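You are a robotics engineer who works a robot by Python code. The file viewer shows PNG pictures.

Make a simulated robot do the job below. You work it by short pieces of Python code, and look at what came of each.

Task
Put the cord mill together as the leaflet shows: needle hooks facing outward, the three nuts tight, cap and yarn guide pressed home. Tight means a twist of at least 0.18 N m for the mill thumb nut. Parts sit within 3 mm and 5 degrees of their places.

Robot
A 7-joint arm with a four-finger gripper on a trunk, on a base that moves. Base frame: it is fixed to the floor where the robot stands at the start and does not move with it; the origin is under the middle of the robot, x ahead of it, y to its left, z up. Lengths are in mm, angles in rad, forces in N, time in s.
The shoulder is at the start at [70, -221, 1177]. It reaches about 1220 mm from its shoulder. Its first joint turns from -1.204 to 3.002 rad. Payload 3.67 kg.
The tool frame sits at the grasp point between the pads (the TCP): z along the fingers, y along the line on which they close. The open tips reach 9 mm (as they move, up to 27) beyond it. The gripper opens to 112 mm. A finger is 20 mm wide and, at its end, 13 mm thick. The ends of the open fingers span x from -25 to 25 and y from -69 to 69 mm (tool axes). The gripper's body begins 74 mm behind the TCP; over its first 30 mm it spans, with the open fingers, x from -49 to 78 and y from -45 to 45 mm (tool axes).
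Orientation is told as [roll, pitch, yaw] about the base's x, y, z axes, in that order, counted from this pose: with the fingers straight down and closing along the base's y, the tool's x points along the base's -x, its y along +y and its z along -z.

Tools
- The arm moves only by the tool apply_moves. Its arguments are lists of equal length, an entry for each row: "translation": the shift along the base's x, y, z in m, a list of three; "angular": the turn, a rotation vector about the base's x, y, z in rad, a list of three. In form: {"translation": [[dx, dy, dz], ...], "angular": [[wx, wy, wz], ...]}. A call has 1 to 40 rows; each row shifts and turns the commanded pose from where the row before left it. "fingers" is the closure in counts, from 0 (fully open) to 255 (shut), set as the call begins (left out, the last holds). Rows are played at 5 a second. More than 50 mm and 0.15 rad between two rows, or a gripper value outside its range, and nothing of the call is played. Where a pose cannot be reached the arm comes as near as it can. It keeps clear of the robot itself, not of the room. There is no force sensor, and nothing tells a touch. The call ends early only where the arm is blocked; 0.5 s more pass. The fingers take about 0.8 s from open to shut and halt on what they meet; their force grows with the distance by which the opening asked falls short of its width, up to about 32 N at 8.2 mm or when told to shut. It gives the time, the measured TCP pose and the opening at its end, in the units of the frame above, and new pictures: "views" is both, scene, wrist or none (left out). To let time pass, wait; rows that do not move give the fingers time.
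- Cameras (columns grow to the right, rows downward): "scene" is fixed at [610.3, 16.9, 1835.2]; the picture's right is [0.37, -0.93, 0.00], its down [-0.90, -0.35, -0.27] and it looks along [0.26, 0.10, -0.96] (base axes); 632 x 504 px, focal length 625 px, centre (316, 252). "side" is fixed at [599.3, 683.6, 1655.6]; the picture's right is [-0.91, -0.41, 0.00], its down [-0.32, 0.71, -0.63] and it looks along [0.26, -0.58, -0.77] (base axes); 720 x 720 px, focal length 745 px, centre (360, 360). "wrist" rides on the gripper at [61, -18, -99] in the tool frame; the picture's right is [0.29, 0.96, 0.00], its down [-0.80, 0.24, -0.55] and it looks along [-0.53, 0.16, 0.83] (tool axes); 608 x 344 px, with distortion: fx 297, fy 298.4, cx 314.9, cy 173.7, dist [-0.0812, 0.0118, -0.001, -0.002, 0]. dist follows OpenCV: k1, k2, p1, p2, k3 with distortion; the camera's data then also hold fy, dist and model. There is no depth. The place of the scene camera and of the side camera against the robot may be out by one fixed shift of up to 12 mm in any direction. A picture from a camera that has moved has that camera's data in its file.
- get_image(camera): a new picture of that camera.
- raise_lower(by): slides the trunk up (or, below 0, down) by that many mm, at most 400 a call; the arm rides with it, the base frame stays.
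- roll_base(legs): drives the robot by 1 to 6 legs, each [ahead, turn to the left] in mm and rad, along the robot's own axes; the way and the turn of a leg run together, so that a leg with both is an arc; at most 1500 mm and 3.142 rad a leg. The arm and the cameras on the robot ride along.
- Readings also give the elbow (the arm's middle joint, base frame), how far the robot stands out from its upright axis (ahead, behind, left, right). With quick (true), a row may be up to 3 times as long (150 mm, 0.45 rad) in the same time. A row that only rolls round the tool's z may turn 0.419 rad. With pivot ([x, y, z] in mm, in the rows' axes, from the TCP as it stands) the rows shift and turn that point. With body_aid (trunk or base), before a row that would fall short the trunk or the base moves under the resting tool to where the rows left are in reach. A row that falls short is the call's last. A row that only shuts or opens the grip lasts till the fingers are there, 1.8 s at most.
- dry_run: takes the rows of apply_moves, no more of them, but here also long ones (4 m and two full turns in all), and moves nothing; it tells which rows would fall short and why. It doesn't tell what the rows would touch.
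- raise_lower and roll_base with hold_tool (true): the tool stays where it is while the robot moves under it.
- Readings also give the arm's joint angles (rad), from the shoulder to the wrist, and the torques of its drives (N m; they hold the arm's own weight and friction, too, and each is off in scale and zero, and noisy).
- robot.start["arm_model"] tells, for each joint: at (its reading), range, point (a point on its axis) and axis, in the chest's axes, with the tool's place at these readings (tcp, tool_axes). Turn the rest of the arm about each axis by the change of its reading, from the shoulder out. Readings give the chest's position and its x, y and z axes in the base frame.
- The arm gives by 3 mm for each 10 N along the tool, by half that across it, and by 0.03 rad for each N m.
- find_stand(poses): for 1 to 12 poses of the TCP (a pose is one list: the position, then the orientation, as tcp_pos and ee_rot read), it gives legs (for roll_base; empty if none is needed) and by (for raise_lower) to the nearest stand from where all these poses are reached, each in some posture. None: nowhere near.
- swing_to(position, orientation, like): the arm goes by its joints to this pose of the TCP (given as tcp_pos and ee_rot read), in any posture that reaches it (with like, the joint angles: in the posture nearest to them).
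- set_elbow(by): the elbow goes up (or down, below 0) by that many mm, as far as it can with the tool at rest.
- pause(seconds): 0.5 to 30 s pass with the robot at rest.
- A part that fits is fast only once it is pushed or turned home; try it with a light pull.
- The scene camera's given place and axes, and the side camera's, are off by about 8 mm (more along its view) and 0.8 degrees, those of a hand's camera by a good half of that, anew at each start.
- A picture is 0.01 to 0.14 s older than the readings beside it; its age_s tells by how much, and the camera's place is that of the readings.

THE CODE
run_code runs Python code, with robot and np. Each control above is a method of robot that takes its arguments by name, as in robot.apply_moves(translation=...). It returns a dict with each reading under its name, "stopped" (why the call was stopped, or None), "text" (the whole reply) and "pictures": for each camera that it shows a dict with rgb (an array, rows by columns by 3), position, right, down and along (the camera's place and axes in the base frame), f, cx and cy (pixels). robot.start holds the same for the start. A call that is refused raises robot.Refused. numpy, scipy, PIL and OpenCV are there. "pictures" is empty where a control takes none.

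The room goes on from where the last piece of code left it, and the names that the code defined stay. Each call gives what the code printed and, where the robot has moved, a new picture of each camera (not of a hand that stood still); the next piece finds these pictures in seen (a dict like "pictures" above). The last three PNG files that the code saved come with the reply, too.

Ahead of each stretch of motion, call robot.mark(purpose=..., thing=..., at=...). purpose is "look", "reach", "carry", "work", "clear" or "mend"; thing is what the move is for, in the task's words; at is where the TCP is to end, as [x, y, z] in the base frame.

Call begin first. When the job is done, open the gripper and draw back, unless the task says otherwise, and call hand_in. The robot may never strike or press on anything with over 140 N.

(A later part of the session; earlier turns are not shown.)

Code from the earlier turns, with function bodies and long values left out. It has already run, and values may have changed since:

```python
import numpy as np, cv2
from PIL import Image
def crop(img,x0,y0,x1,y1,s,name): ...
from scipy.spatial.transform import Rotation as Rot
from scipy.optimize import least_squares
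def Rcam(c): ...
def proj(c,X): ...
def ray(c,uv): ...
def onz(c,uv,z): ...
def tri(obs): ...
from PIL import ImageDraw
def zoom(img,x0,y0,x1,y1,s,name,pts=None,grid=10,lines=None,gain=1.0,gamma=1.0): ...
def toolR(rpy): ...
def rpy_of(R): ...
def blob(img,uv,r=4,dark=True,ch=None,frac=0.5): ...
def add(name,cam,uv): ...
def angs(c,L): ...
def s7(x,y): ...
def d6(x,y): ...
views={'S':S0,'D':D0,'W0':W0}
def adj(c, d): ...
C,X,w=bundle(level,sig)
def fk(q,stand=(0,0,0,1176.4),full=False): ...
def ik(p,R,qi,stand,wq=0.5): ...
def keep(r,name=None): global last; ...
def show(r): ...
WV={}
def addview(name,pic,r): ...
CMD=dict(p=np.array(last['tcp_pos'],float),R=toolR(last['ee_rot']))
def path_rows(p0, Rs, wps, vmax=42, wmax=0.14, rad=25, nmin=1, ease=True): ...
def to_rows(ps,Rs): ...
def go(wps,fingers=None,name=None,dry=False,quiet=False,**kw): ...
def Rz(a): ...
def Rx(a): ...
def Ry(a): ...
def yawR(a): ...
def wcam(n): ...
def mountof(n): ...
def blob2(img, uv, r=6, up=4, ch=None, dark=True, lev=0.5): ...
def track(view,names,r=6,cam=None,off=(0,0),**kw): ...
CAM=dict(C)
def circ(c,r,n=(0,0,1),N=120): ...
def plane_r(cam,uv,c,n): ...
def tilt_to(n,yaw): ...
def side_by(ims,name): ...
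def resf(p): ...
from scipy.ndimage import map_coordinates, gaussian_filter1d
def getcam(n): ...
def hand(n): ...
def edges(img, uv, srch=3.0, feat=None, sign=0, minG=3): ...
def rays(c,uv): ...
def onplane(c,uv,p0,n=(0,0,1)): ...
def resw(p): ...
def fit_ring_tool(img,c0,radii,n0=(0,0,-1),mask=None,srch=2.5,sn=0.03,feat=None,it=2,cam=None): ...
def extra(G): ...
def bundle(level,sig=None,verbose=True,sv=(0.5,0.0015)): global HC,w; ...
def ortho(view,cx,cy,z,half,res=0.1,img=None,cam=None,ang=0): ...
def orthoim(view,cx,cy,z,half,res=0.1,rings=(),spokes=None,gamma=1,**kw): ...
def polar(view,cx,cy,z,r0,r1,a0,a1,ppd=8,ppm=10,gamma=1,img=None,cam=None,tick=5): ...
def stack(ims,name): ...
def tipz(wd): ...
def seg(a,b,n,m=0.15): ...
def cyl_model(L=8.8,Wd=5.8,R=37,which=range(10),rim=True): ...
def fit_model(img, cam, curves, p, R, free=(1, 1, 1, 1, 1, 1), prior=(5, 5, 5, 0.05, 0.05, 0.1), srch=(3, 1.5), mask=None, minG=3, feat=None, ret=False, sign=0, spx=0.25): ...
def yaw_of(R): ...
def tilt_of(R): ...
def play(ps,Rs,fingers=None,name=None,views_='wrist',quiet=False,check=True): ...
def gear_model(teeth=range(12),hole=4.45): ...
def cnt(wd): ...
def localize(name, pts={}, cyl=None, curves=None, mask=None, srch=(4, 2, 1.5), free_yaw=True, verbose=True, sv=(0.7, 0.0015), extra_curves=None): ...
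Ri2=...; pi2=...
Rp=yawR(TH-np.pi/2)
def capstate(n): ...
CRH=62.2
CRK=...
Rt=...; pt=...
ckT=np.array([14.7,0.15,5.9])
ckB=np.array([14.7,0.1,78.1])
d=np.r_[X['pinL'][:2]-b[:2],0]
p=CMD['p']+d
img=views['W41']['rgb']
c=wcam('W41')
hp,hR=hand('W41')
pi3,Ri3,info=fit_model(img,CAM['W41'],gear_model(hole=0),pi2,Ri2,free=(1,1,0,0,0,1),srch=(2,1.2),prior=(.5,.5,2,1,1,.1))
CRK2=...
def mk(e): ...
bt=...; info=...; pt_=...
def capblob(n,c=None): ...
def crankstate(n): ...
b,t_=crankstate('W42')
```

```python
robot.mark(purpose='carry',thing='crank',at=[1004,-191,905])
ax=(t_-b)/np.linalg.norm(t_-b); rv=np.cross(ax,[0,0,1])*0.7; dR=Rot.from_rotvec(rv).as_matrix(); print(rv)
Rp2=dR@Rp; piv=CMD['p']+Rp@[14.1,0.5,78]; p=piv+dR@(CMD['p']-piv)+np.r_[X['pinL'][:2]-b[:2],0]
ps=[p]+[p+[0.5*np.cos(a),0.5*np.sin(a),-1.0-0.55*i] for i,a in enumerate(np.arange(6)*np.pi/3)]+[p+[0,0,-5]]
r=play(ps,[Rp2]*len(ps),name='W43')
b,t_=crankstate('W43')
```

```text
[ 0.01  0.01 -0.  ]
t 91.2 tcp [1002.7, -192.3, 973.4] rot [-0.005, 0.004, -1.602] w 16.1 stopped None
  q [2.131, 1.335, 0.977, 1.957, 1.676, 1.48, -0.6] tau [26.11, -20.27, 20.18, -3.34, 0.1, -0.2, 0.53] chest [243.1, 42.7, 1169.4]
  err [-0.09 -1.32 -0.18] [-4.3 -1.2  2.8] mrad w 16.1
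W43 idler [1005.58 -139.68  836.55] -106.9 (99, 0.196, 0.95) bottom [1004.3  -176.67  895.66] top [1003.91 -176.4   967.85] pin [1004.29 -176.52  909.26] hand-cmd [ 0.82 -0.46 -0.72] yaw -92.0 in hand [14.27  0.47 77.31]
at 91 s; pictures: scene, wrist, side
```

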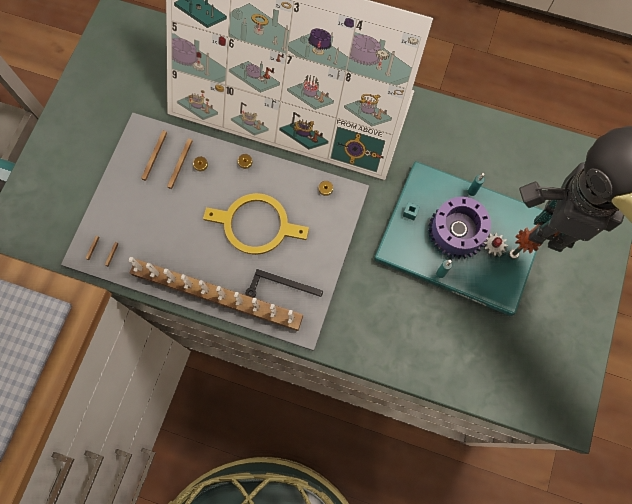

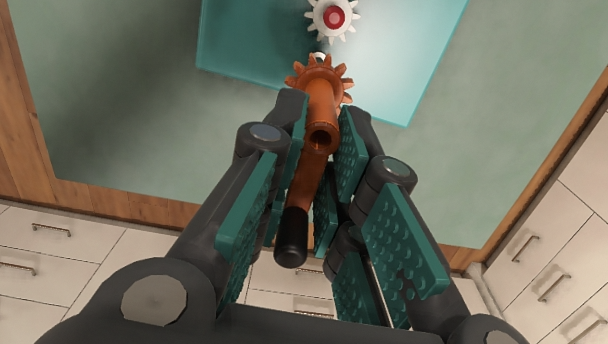

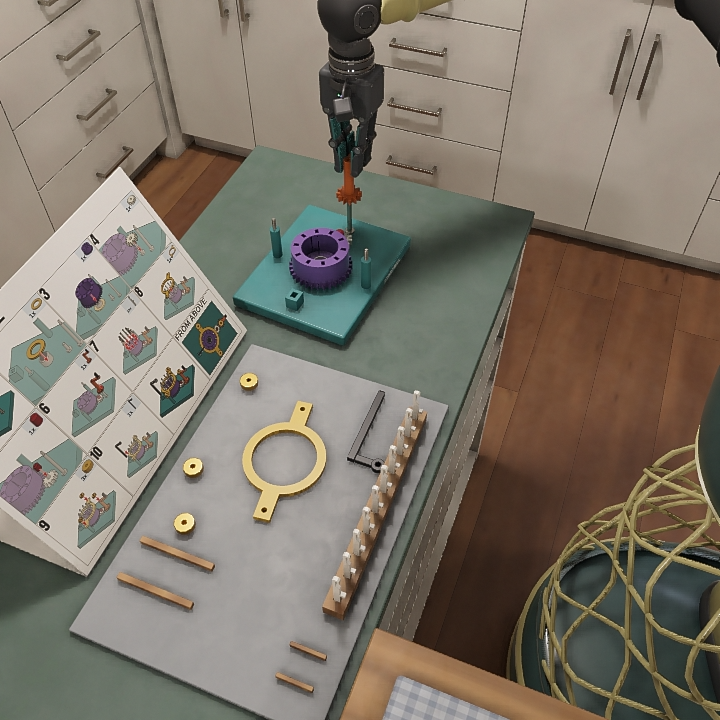

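```python
def descend(dz,R,step=18,vmax=6,name=None,lim=2.8):
    n=int(np.ceil(abs(dz)/step))
    for i in range(n):
        r=go([(CMD['p']+[0,0,dz/n],R)],vmax=vmax,name=name if i==n-1 else None,quiet=True,ease=False)
        if r['tcp_pos'][2]-CMD['p'][2]>lim: print('resisted',r['joint torques']); return False
    return True
ok=descend(838.8-b[2],Rp2,name='W44',step=29)
if ok:
    b,t_=crankstate('W44')
    zoom(views['W44']['rgb'],250,0,420,160,7,'a.png',lines=[proj(HC,pt+cu@Rt.T) for cu in CRK])
```

```text
err [-0.49 -0.62  0.45] [-4.3 -1.2  2.8] mrad w 16.1
  err [-0.19  0.58  0.17] [-4.3 -1.2  2.8] mrad w 16.1
W44 idler [1004.78 -140.66  836.55] -106.9 (110, 0.189, 0.79) bottom [1004.28 -176.49  839.77] top [1004.08 -175.93  911.97] pin [1004.29 -176.52  909.26] hand-cmd [ 0.89 -0.07  0.26] yaw -92.2 in hand [14.24  0.48 77.27]
at 94 s; pictures: scene, wrist, side, a.png
```

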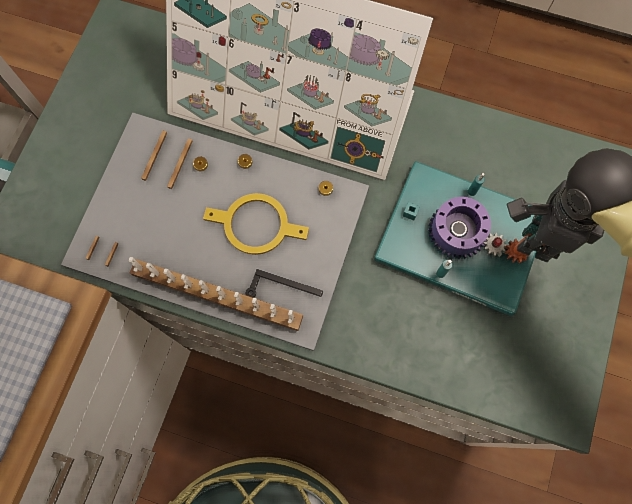

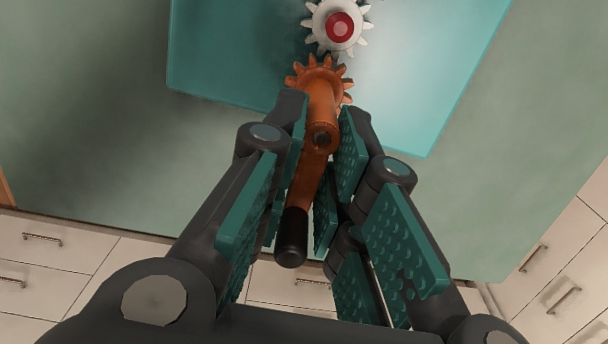

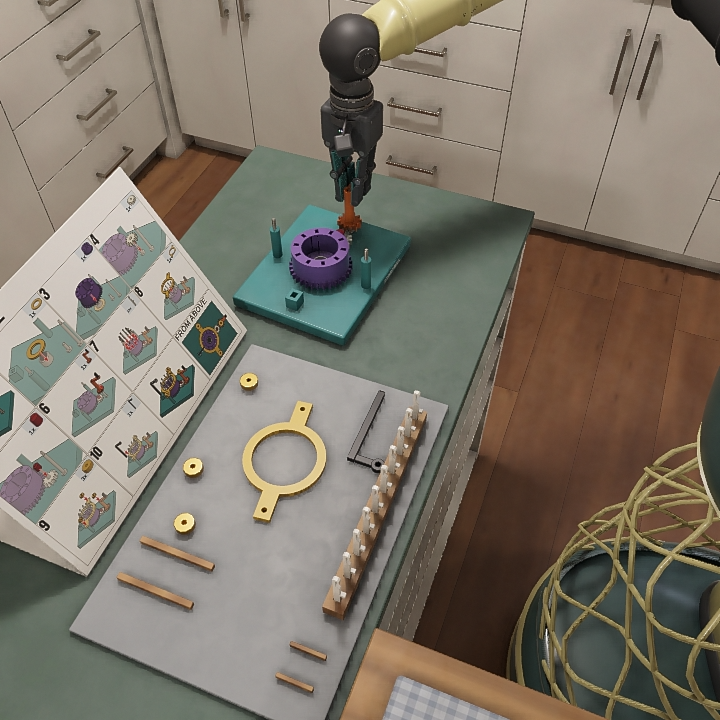

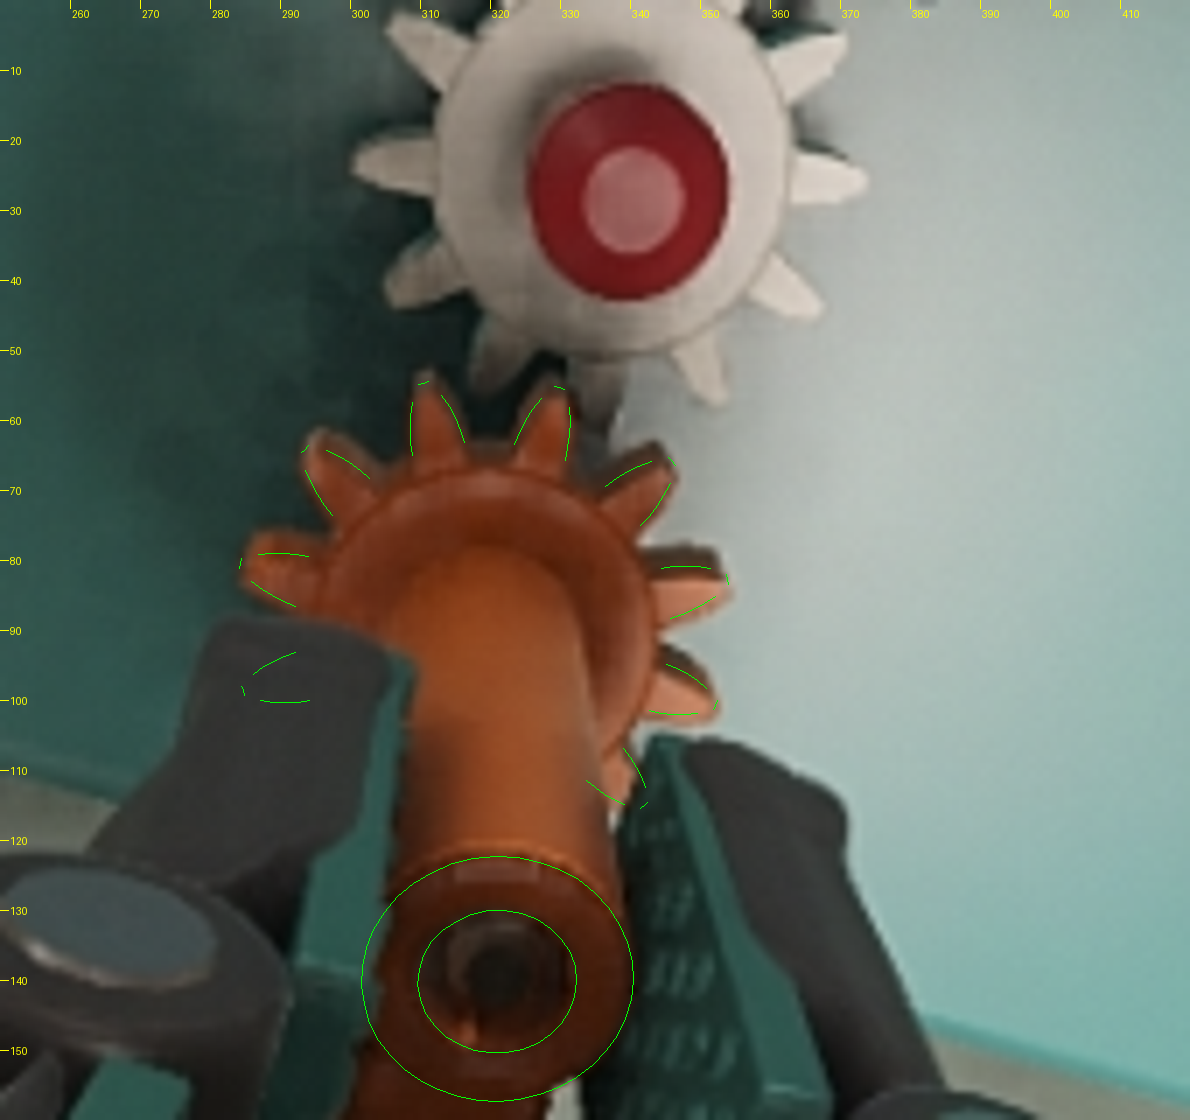

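```python
ok=descend(826.7-b[2],Rp2,name='W45',step=6.6,vmax=4)
if ok:
    b,t_=crankstate('W45')
    zoom(views['W45']['rgb'],250,0,420,160,7,'a.png',lines=[proj(HC,pt+cu@Rt.T) for cu in CRK])
```

```text
err [ 0.11 -1.32  0.41] [-1.4 -5.3  0.7] mrad w 16.1
  err [-0.39 -1.02  1.75] [-1.4 -3.3  3.7] mrad w 16.1
W45 idler [1004.45 -140.18  836.55] -106.9 (117, 0.119, 0.85) bottom [1004.58 -176.75  827.27] top [1003.81 -175.8   899.45] pin [1004.29 -176.52  909.26] hand-cmd [ 0.89 -0.14  1.58] yaw -91.9 in hand [13.92  0.59 78.05]
at 95 s; pictures: scene, wrist, side, a.png
```

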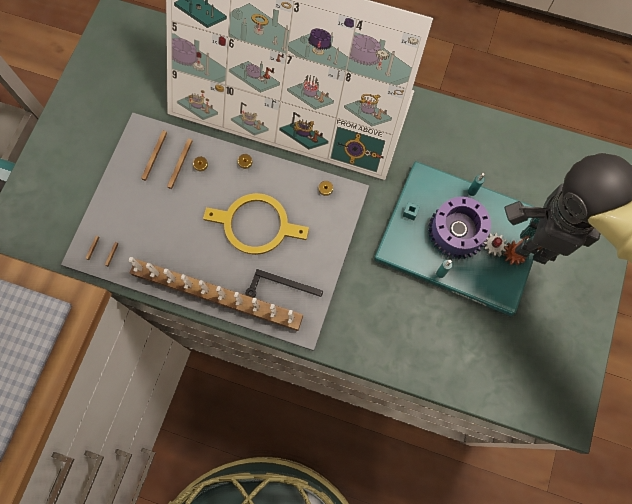

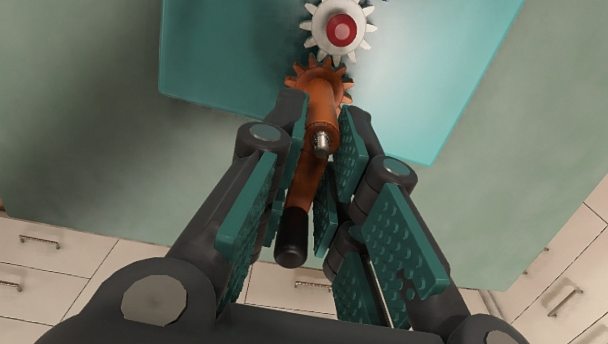

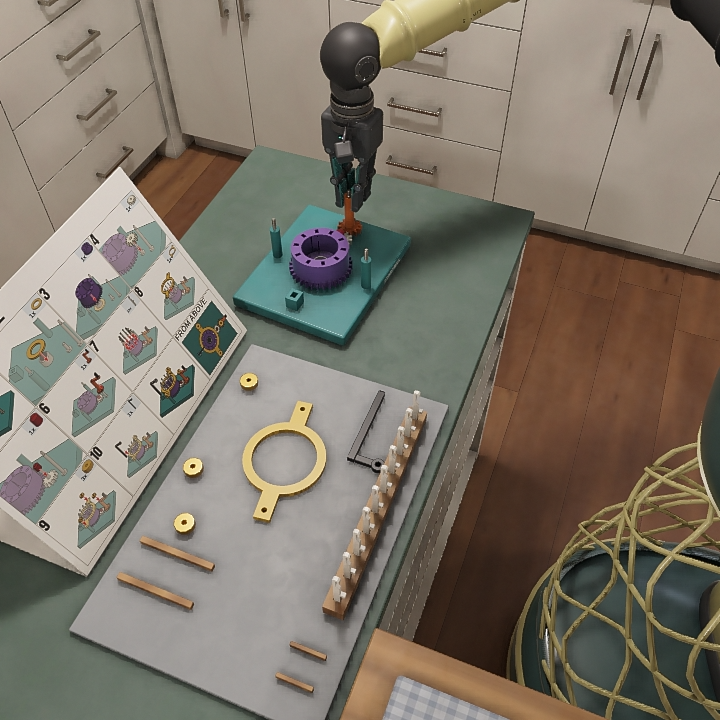

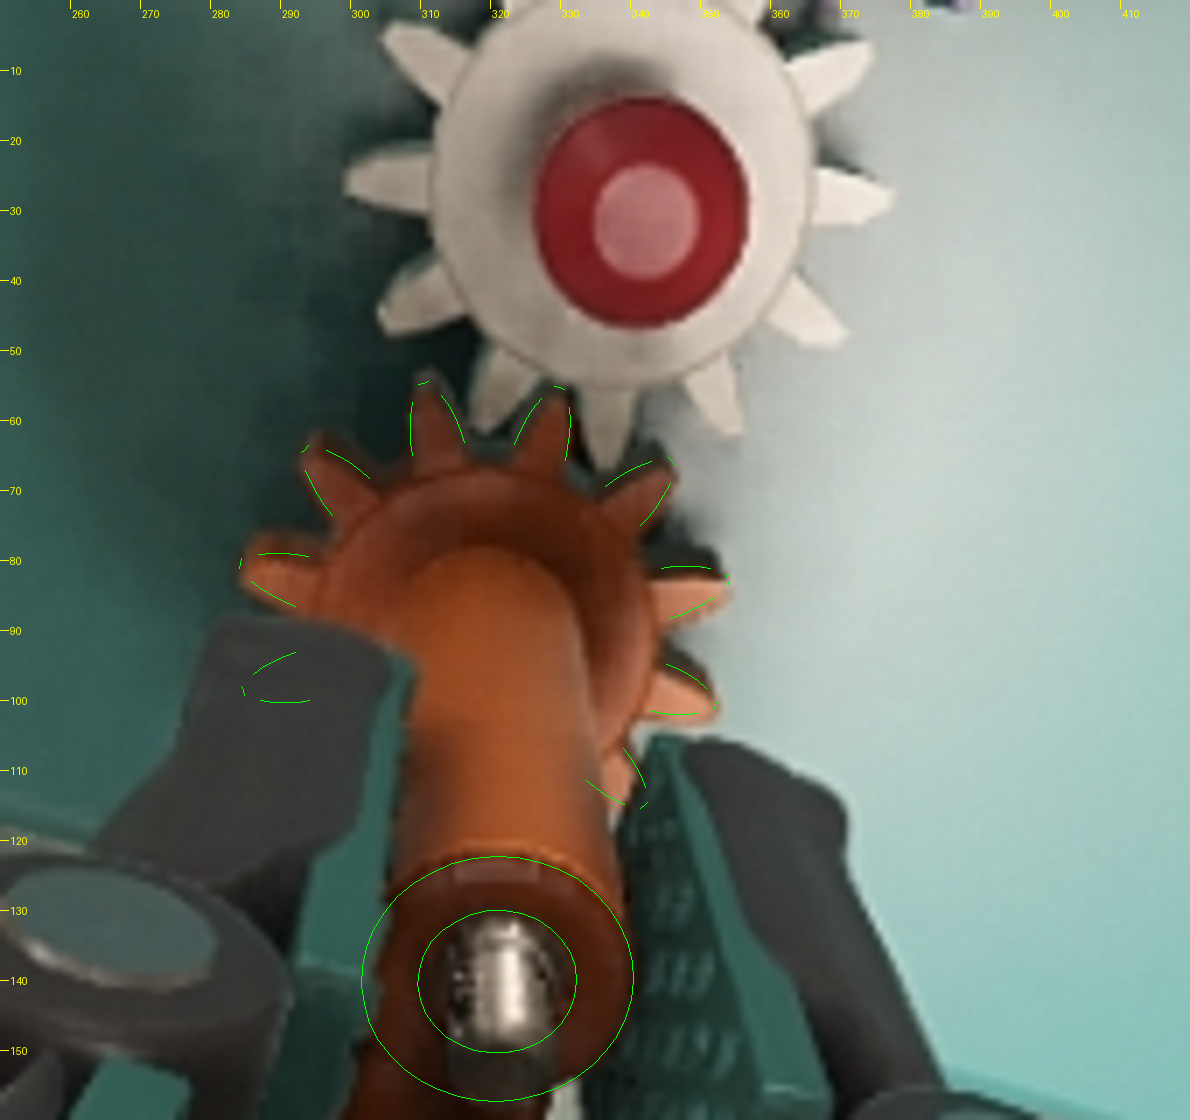

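```python
zoom(views['W28']['rgb'],330,0,608,120,5.5,'a.png',grid=10,gamma=1.2)
zoom(views['W29']['rgb'],0,0,300,70,5,'b.png',grid=10,gamma=1.2)
side_by([zoom(views['W3']['rgb'],0,115,110,330,5,None,grid=10,gamma=1.3),zoom(views['W16']['rgb'],495,140,608,340,5,None,grid=10,gamma=1.5)],'c.png')
```

```text
at 95 s; pictures: a.png, b.png, c.png
```

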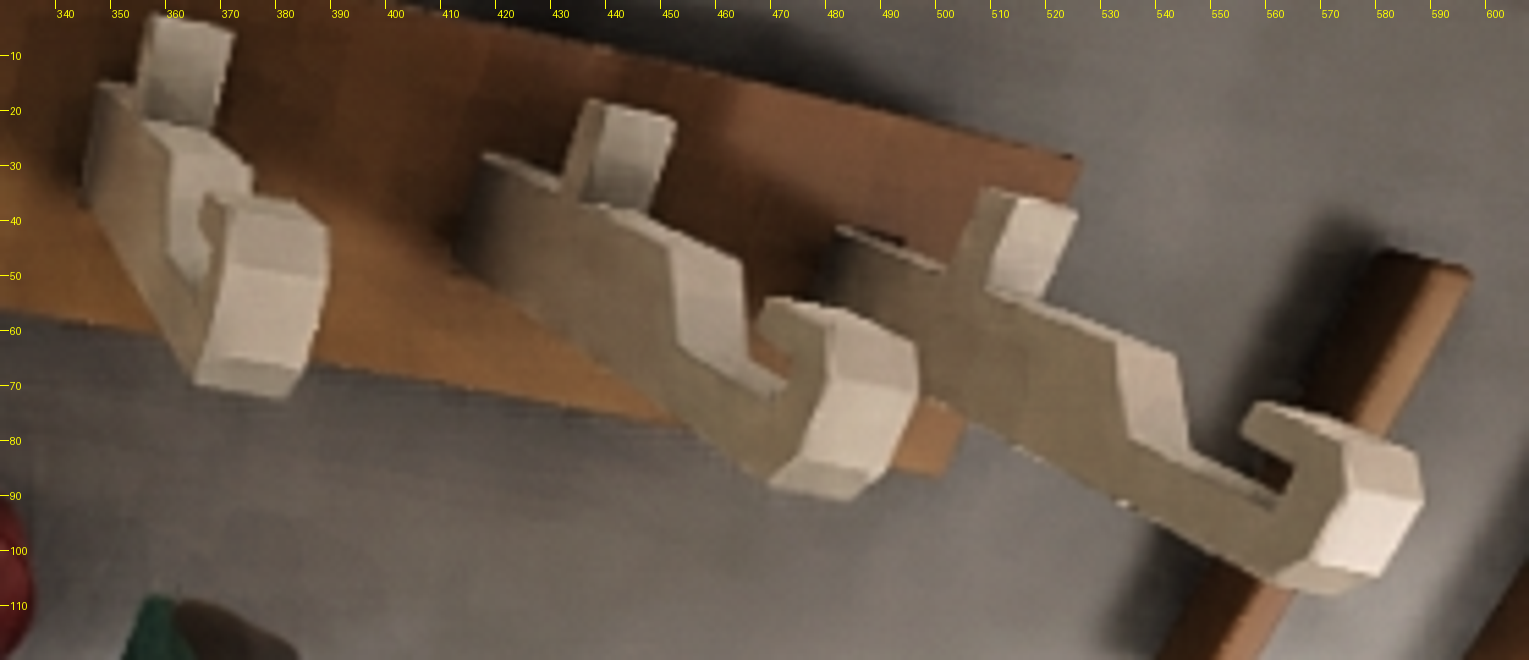

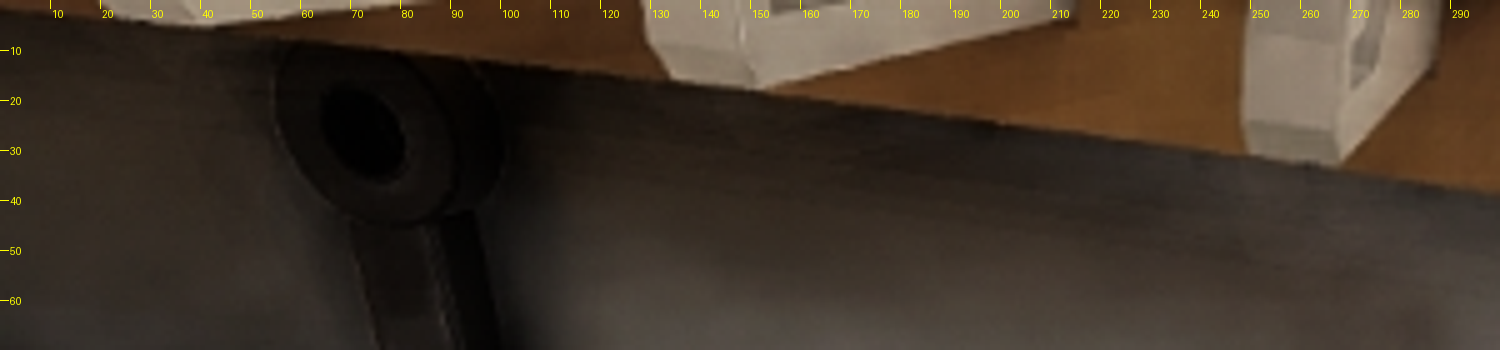

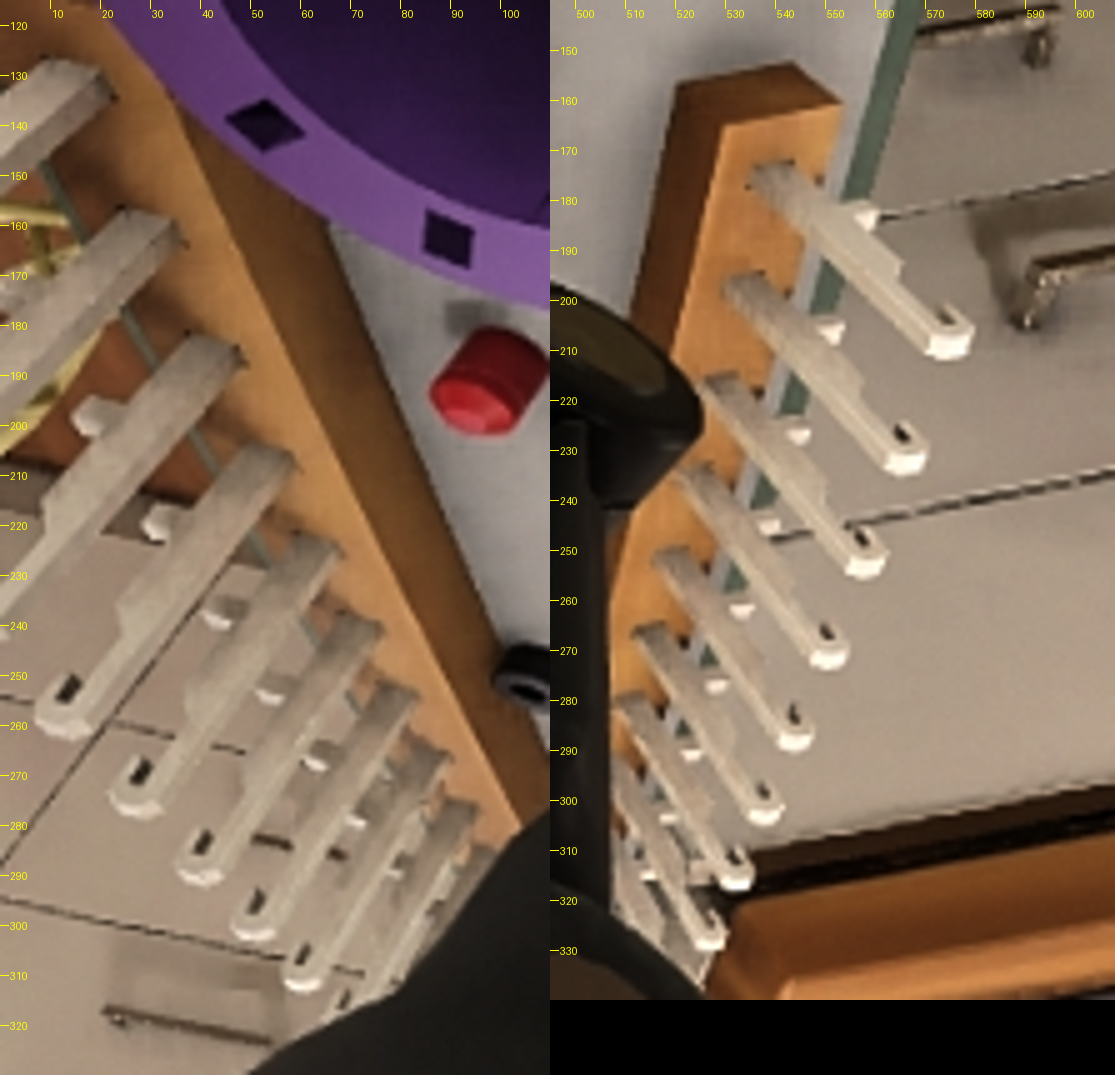

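```python
Dt=[(562,68),(517,165),(474,266),(430,369),(381,478),(332,590),(283,710),(229,830),(175,958),(116,1092)]
W0t=[(115,300),(228,321),(341,343),(450,363),(560,384),(668,404),(774,424),(880,444),(985,461),(1083,478)]
W16t=[(950,347),(905,463),(864,567),(828,658),(794,740),(764,814),(735,881),(709,940)]
W28t={7:(263,316),8:(860,422),9:(1366,526)}
NT=[]
for i in range(10):
    o=[(CAM['D'],(Dt[i][0]/5.5+315,Dt[i][1]/5.5+380)),(CAM['W0'],(W0t[i][0]/6+165,W0t[i][1]/6+165))]
    if i<8: o.append((wcam('W16'),((W16t[i][0]-550)/5+495,W16t[i][1]/5+140)))
    if i in W28t: o+= [(CAM['W28'],(W28t[i][0]/5.5+330,W28t[i][1]/5.5))]*3
    p_,e=tri(o); NT.append(p_); print(i,p_,np.round(e,1))
NT=np.array(NT); A=np.polyfit(np.arange(10),NT,1); print(A); RA=np.arctan2(-A[0,0],A[0,1]); print(np.degrees(RA))
def planeview(cam,img,o,ex,ez,xr,zr,res=0.06):
    xs=np.arange(xr[0],xr[1],res); zs=np.arange(zr[1],zr[0],-res); Xg,Zg=np.meshgrid(xs,zs)
    uv=proj(cam,o+Xg.reshape(-1,1)*ex+Zg.reshape(-1,1)*ez).astype(np.float32)-.5
    im=Image.fromarray(cv2.remap(img,uv[:,0].reshape(Xg.shape),uv[:,1].reshape(Xg.shape),cv2.INTER_CUBIC)); d=ImageDraw.Draw(im)
    for x in range(int(xr[0]),int(xr[1]),2): d.line([((x-xr[0])/res,0),((x-xr[0])/res,im.height if x%4==0 and False else 8)],fill=(255,0,0)); d.text(((x-xr[0])/res,8),str(x),fill=(255,0,0))
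    for z in range(int(zr[0]),int(zr[1]),2): d.line([(0,(zr[1]-z)/res),(8,(zr[1]-z)/res)],fill=(255,0,0)); d.text((10,(zr[1]-z)/res-5),str(z),fill=(255,0,0))
    return im
ex=Rz(RA)@[-1,0,0]; ey=Rz(RA)@[0,1,0]; ez=np.array([0,0,1.])
side_by([planeview(CAM['W28'],views['W28']['rgb'],NT[9]-2.5*ey,ex,ez,(-10,14),(-66,4)),planeview(CAM['W28'],views['W28']['rgb'],NT[8]-2.5*ey,ex,ez,(-10,14),(-66,4)),planeview(CAM['W3'],views['W3']['rgb'],NT[6]+2.5*ey,ex,ez,(-10,14),(-66,4))],'a.png')
```

```text
0 [765.72 132.11 880.32] [0.8 0.6 1.3]
1 [764.79 162.08 879.97] [0.6 0.8 1.1]
2 [763.5  192.28 879.95] [0.8 0.6 1.1]
3 [762.14 221.8  879.88] [0.9 0.6 1.2]
4 [761.07 251.9  879.72] [0.7 0.5 1. ]
5 [759.75 281.78 879.77] [0.7 0.5 0.8]
6 [758.32 311.88 879.66] [0.9 0.1 1. ]
7 [756.74 342.23 879.82] [1.1 0.3 1.1 0.4 0.4 0.4]
8 [754.54 372.16 881.38] [0.4 0.6 0.2 0.2 0.2]
9 [753.25 401.88 881.37] [0.2 0.9 0.3 0.3 0.3]
[[ -1.4   29.99   0.11]
 [766.27 132.06 879.69]]
2.668162802514766
at 95 s; pictures: a.png
```

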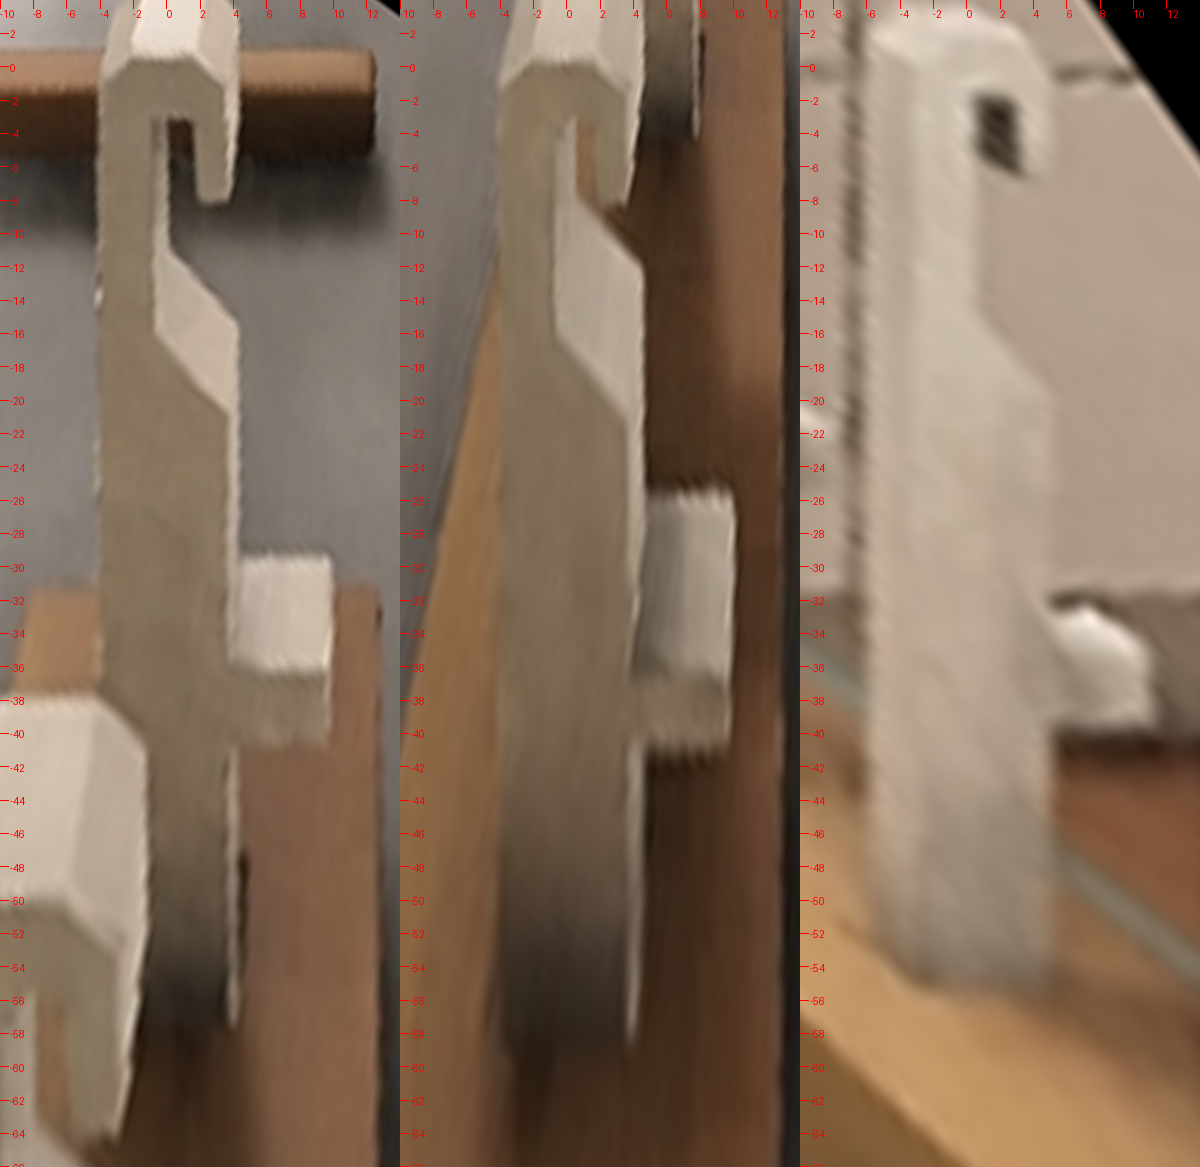

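```python
robot.mark(purpose='clear',thing='crank',at=[1004,-191,965])
r=go([(CMD['p']+[0,0,1.5],Rp2)],fingers=cnt(28),nmin=2,quiet=True)
r=go([(CMD['p']+[0,0,55],Rp)],name='W46',quiet=True)
RA=np.radians(2.67); NP=np.array([[765.6-1.4*i,132.1+30*i,881.4] for i in range(10)])
GX=19.0; GD=16.0; TZ=25.9
robot.mark(purpose='reach',thing='needle',at=[NP[0,0]+GX,NP[0,1],891])
Rn=yawR(RA); ptc=NP[0]-Rn@[GX,0,0]
OFF=np.array([-0.7,0.3,-0.8])
r=go([(CMD['p']+[-25,25,12],Rp),(ptc+[15,-15,85],Rn),(ptc+[0,0,33]-OFF,Rn)],fingers=cnt(16),name='N0a',rad=30)
img=views['N0a']['rgb']; c=wcam('N0a')
zoom(img,0,0,608,344,2.5,'a.png',pts=proj(c,np.r_[NP,np.array(list(X.values()))]),grid=50)
zoom(img,280,40,440,160,8,'b.png',pts=proj(c,NP),grid=10)
```

```text
err [-0.79 -0.42  0.75] [ 0.6 -3.3  3.7] mrad w 28.1
  err [ 0.41 -1.22  0.35] [2.  0.9 2.7] mrad w 28.1
t 101.0 tcp [783.1, 133.4, 913.1] rot [0.002, 0.0, 0.049] w 15.7 stopped None
  q [1.911, 0.747, 1.082, 2.285, 1.599, 1.22, -1.361] tau [35.39, -6.01, 16.75, -3.12, 0.14, -0.2, 0.42] chest [243.0, 44.1, 1179.6]
  err [-2.18  0.71 -2.1 ] [2.  0.1 2.4] mrad w 15.7
at 101 s; pictures: scene, wrist, side, a.png, b.png
```

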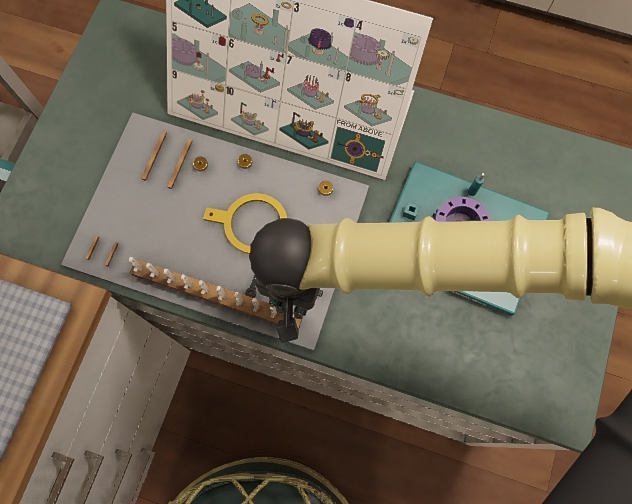

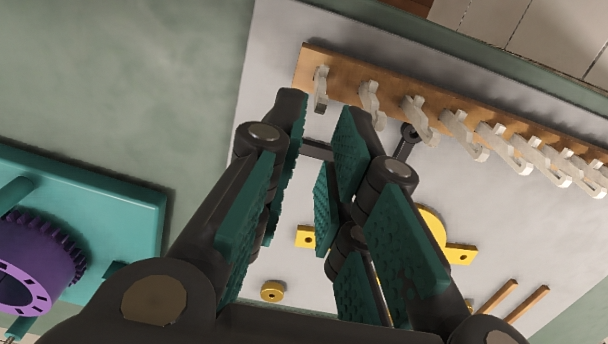

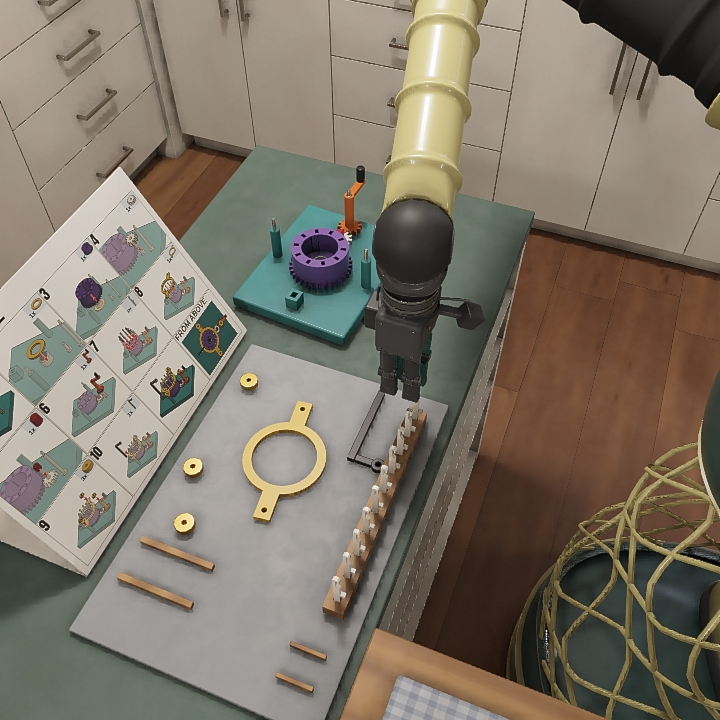

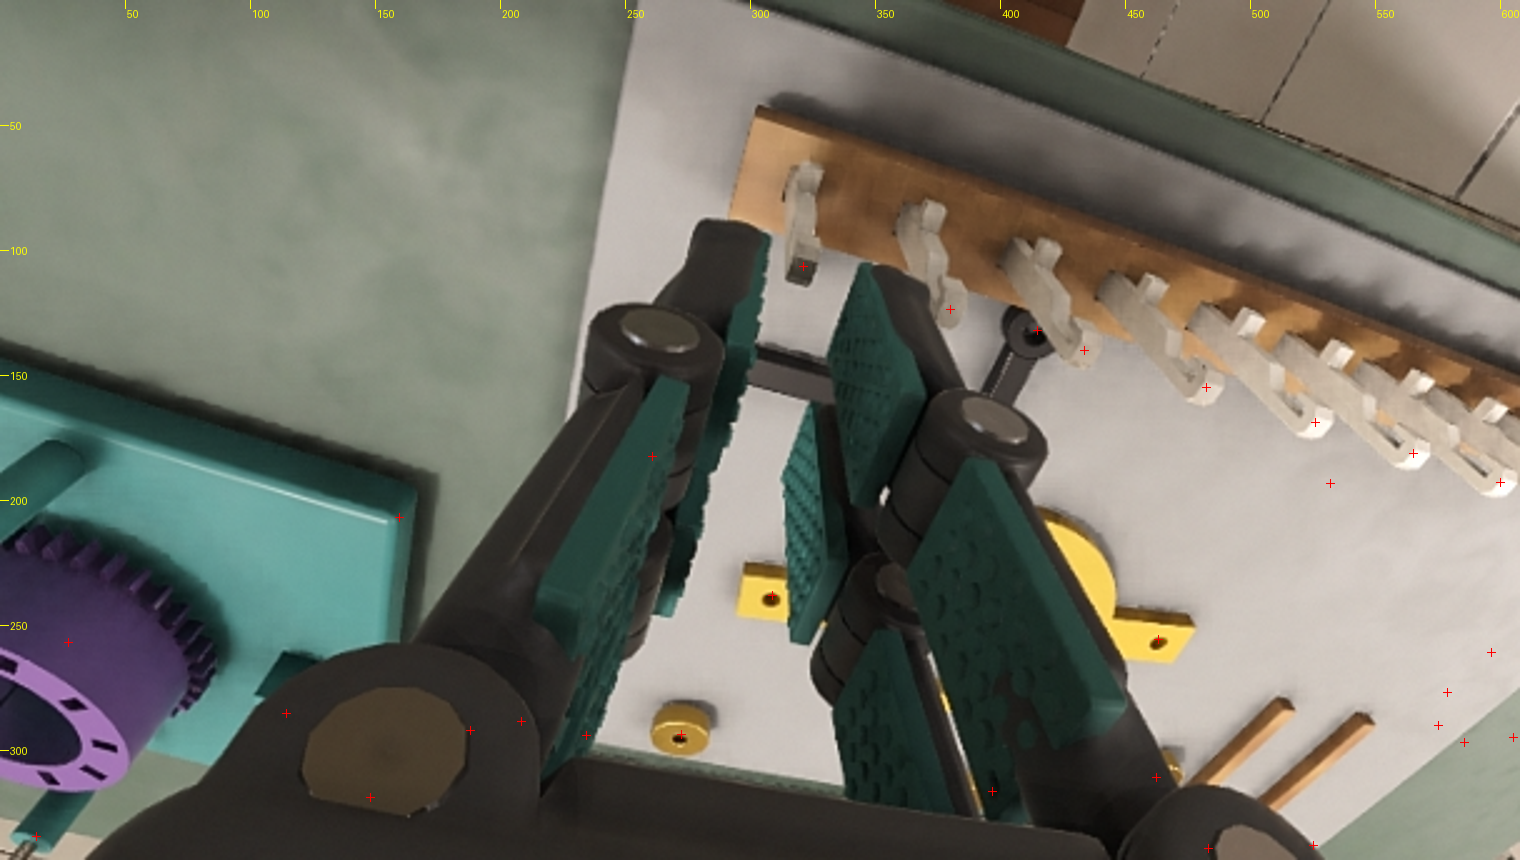

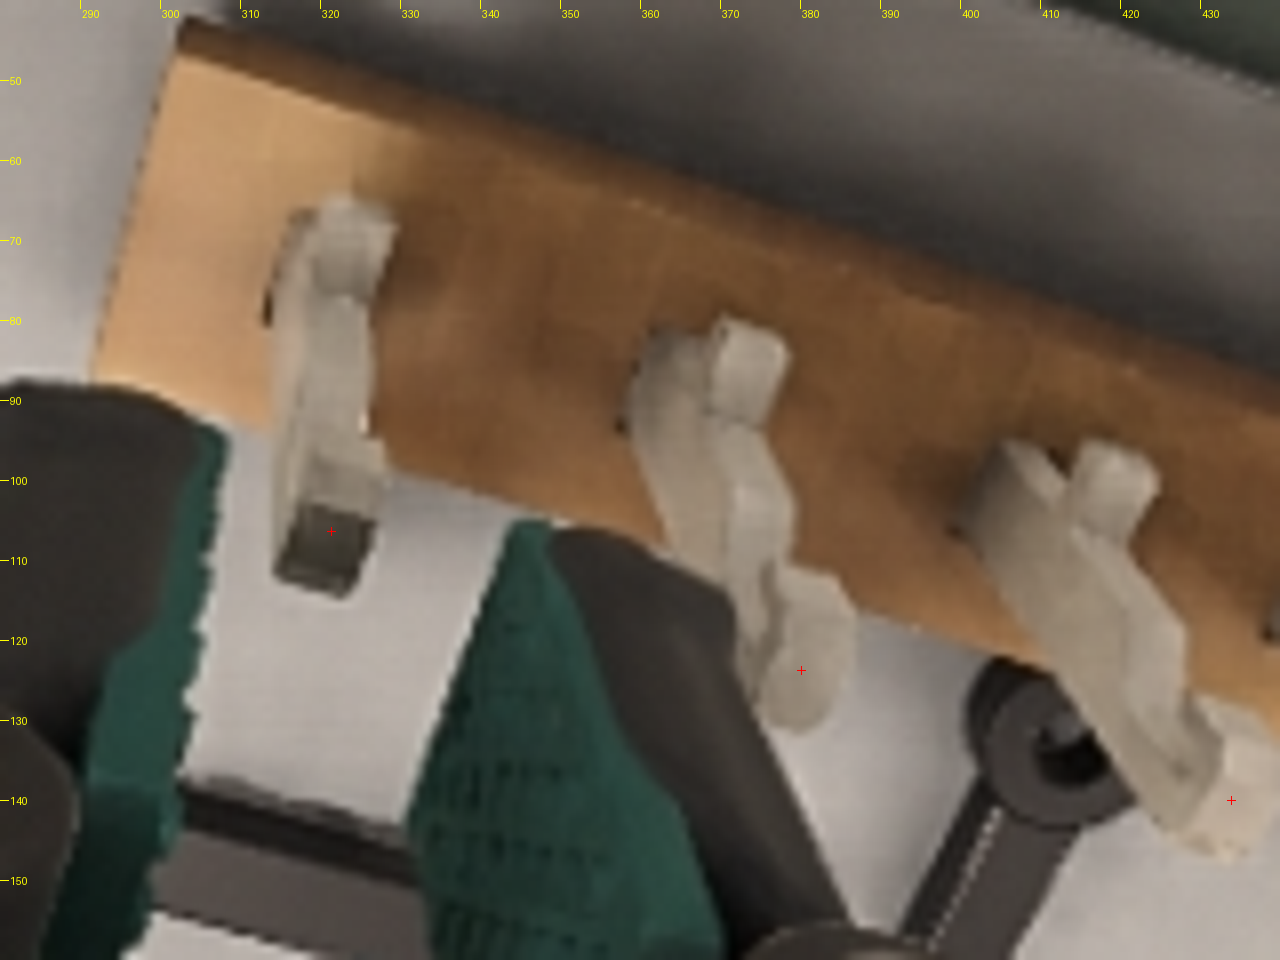

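```python
ND=dict(hw=3.85,t=4.7,L=72.,b0=36.5,b1=41.,bl=9.85,ch=2.0,fc=0.0,fl=2.0)
def prism(prof,t,t2=None):
    P_=np.array([(x,s*t/2,z) for s in(1,-1) for x,z in prof],float); n=len(prof)
    E_=[(i+o,(i+1)%n+o) for o in(0,n) for i in range(n)]+[(i,i+n) for i in range(n)]
    return P_,E_
def needle_mesh(D=ND):
    h,t,L=D['hw'],D['t'],D['L']; ch=D['ch']
    pcs=[prism([(-h,-ch),(-h+ch,0),(h-ch,0),(h,-ch),(h,-3.3),(-h,-3.3)],t),prism([(h-2,-3.3),(h,-3.3),(h,-8.3),(h-2,-8.3)],t),
         prism([(-h,-3.3),(-0.7,-3.3),(-0.7,-16.3),(-h,-16.3)],t),prism([(-h,-16.3),(-0.7,-16.3),(h,-21),(h,-L+D['fl']),(-h,-L+D['fl'])],t),
         prism([(h,-D['b0']),(D['bl'],-D['b0']),(D['bl'],-D['b1']),(h,-D['b1'])],t)]
    fx=D['fc']; fy=D.get('fcy',fx)
    P_=np.array([(sx*h,sy*t/2,-L+D['fl']) for sx,sy in((1,1),(1,-1),(-1,-1),(-1,1))]+[(sx*(h-fx),sy*(t/2-fy),-L) for sx,sy in((1,1),(1,-1),(-1,-1),(-1,1))])
    pcs.append((P_,[(i,i+4) for i in range(4)]+[(4+i,4+(i+1)%4) for i in range(4)]+[(i,(i+1)%4) for i in range(4)]))
    return pcs
def ray_box(o,Pts,lo,hi):
    d=Pts-o; d=np.where(np.abs(d)<1e-9,1e-9,d); t1=(np.array(lo)-o)/d; t2=(np.array(hi)-o)/d
    tn=np.minimum(t1,t2).max(1); tf=np.maximum(t1,t2).min(1); return (tn<tf)&(tn<1)&(tf>0)
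def finger_occl(Pt,wd,m=0.7):
    # Pt in tool frame; True where a finger (or the hand's body) hides the point from the wrist camera
    o=HC['position']; tz=tipz(wd); h=np.zeros(len(Pt),bool)
    for sx in(1,-1):
        xs=sorted([sx*(5-m),sx*(25+m)])
        for s in(1,-1):
            ys=sorted([s*(wd/2-0.3),s*(wd/2+13.5+m)]); h|=ray_box(o,Pt,(xs[0],ys[0],tz-36),(xs[1],ys[1],tz+m))
            ys=sorted([s*(wd/2+3),s*(wd/2+23)]); h|=ray_box(o,Pt,(xs[0]-1,ys[0],tz-105),(xs[1]+1,ys[1],tz-30))
    uv=proj(HC,Pt); h|=uv[:,1]>255; return h
def sil_curves(cam,items,step=0.9,occl=None,ss=6,clipz=None):
    # items: list of (pieces,p,R). returns per item the model points, with tangents, on the joint silhouette
    mask=np.zeros((344*ss,608*ss),np.uint8)
    for pcs,p,R in items:
        for P_,E_ in pcs:
            W_=p+P_@R.T
            if clipz is not None: W_=W_.copy(); W_[:,2]=np.maximum(W_[:,2],clipz)
            q=(W_-cam['position'])@Rcam(cam).T
            if q[:,2].min()<20 or (np.hypot(q[:,0],q[:,1])/q[:,2]).max()>1.6: continue
            cv2.fillConvexPoly(mask,cv2.convexHull(np.round((proj(cam,W_)*ss-.5)*16).astype(np.int32)),1,shift=4)
    def inside(uv):
        i=np.clip((uv*ss).astype(int),0,[608*ss-1,344*ss-1]); return mask[i[:,1],i[:,0]]>0
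    out=[]
    for pcs,p,R in items:
        Ms=[];Ts=[]
        for P_,E_ in pcs:
            for a,b in E_:
                L_=np.linalg.norm(P_[b]-P_[a]); 
                if L_<0.5: continue
                lp=np.linalg.norm(np.diff(proj(cam,p+P_[[a,b]]@R.T),axis=0)); n=int(min(lp,200)/step)
                if n<1: continue
                t=((np.arange(n)+.5)/n)[:,None]; Ms.append(P_[a]*(1-t)+P_[b]*t); Ts.append(np.tile((P_[b]-P_[a])/L_,(n,1)))
        M=np.concatenate(Ms);T=np.concatenate(Ts); W_=p+M@R.T; uv=proj(cam,W_); t=proj(cam,W_+0.1*T@R.T)-uv; t/=np.linalg.norm(t,axis=1)[:,None]; N=np.c_[t[:,1],-t[:,0]]
        a=inside(uv+0.4*N); b=inside(uv-0.4*N); ok=a!=b; N=np.where(a[:,None],-N,N)
        ok&=~inside(uv+2.0*N)&inside(uv-1.5*N)&(uv[:,0]>4)&(uv[:,0]<604)&(uv[:,1]>4)&(uv[:,1]<340)
        q=(W_-cam['position'])@Rcam(cam).T; ok&=(q[:,2]>20)&(np.hypot(q[:,0],q[:,1])/q[:,2]<1.5)
        if occl is not None: ok&=~occl(W_)
        if clipz is not None: ok&=W_[:,2]>clipz+4
        out.append((M[ok],N[ok]))
    return out
def edge_at(img,uv,N,srch,minG=4,feat=None,sign=0):
    ss=np.arange(-srch-1,srch+1.01,0.1); pts=uv[:,None,:]+ss[None,:,None]*N[:,None,:]
    F=img.astype(float) if feat is None else feat(img.astype(float))[...,None]
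    prof=np.stack([map_coordinates(F[...,k],[pts[...,1]-.5,pts[...,0]-.5],order=1,mode='nearest') for k in range(F.shape[2])],-1)
    g=gaussian_filter1d(prof,5,axis=1,order=1)*10; G=np.linalg.norm(g,axis=2) if sign==0 else sign*g[...,0]
    G[:,:10]=0;G[:,-10:]=0; k=G.argmax(1); ok=(k>10)&(k<len(ss)-11)&(G.max(1)>minG)
    return pts[np.arange(len(k)),k],ok
NM=needle_mesh(); RN=Rz(RA+np.pi); RACKZ=824.5
def rack_fit(n,present,srch=(3,2,1.3),each=True,verbose=True,sv=(0.8,0.0015),wd=None):
    c0=wcam(n); img=views[n]['rgb']; wd=wd or WV[n]['w']; x=np.zeros(6); dn=np.zeros((len(present),2))
    for sr in srch:
        CAM[n]=c=adj(c0,x); hp,hR=hand(n)
        def top(i,d,M):  # needle leans about its foot in the rack
            return NP[i]+M@RN.T+np.c_[np.outer(1+M[:,2]/65,d),np.zeros(len(M))]
        S=sil_curves(c,[(NM,NP[i]+np.r_[d,0]*.7,RN) for i,d in zip(present,dn)],occl=lambda W_:finger_occl((W_-hp)@hR,wd),clipz=RACKZ)
        D_=[]
        for j,(i,(M,N)) in enumerate(zip(present,S)):
            if len(M)<10: continue
            e,ok=edge_at(img,proj(c,top(i,dn[j],M)),N,sr); D_.append((j,i,M[ok],N[ok],e[ok]))
        def res(y):
            c=adj(c0,y[:6]); d=y[6:].reshape(-1,2); r=[y[:3]/sv[0],y[3:6]/sv[1],y[6:]/0.3]
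            for j,i,M,N,e in D_:
                z=((proj(c,top(i,d[j],M))-e)*N).sum(1)/0.35; r.append(0.4*np.sign(z)*np.sqrt(np.log1p(z*z)))
            return np.concatenate(r)
        s=least_squares(res,np.r_[x,dn.ravel()],x_scale=np.r_[1,1,1,.005,.005,.005,np.ones(dn.size)],max_nfev=20); x=s.x[:6]; dn=s.x[6:].reshape(-1,2)
    CAM[n]=c=adj(c0,x); E_=np.concatenate([((proj(c,top(i,dn[j],M))-e)*N).sum(1) for j,i,M,N,e in D_])
    if verbose: print(n,'dcam',x[:3],x[3:]*1000,'n',len(E_),'bias',np.median(E_).round(2),'inl',(np.abs(E_)<.6).mean().round(2),'leans',{i:dn[j].round(1).tolist() for j,i,*_ in D_})
    return {i:NP[i]+np.r_[dn[j],0] for j,i in enumerate(present)},np.concatenate([proj(c,top(i,dn[j],M)) for j,i,M,N,e in D_])
def dots(im,pts,x0,y0,s,col=(255,0,0)):
    d=ImageDraw.Draw(im)
    for u,v in pts: d.ellipse([(u-x0)*s-1,(v-y0)*s-1,(u-x0)*s+1,(v-y0)*s+1],fill=col)
    return im
tops,uvs=rack_fit('N0a',list(range(10)))
dots(zoom(img,290,40,608,210,4.6,None,grid=20),uvs,290,40,4.6).save('a.png')
c28=CAM['W28']; t2,uvs=rack_fit('W28',list(range(10))); dots(zoom(views['W28']['rgb'],230,0,608,120,4,None,grid=20),uvs,230,0,4).save('b.png'); print(CAM['W28']['position']-c28['position']); CAM['W28']=c28
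hp,hR=hand('N0a'); print(hR.T@(tops[0]-hp),hp-CMD['p'])
```

```text
N0a dcam [ 0.12 -0.89  1.26] [ 0.58 -1.2   1.44] n 877 bias -0.09 inl 0.88 leans {0: [0.0, 0.2], 1: [-0.2, 0.0], 2: [-0.0, 0.1], 3: [-0.0, 0.2], 4: [0.2, 0.1], 5: [0.3, 0.1], 6: [0.3, 0.1], 7: [0.1, -0.0]}
W28 dcam [-0.55 -0.29 -0.11] [ 0.4   0.07 -0.37] n 1129 bias -0.12 inl 0.84 leans {4: [-0.1, 0.2], 5: [0.0, 0.2], 6: [0.1, 0.1], 7: [0.1, 0.2], 8: [0.2, 0.1], 9: [0.1, -0.4]}
[-0.27 -0.07 -0.26]
[18.59 -0.36 31.54] [-1.21  0.84 -2.21]
at 101 s; pictures: a.png, b.png
```

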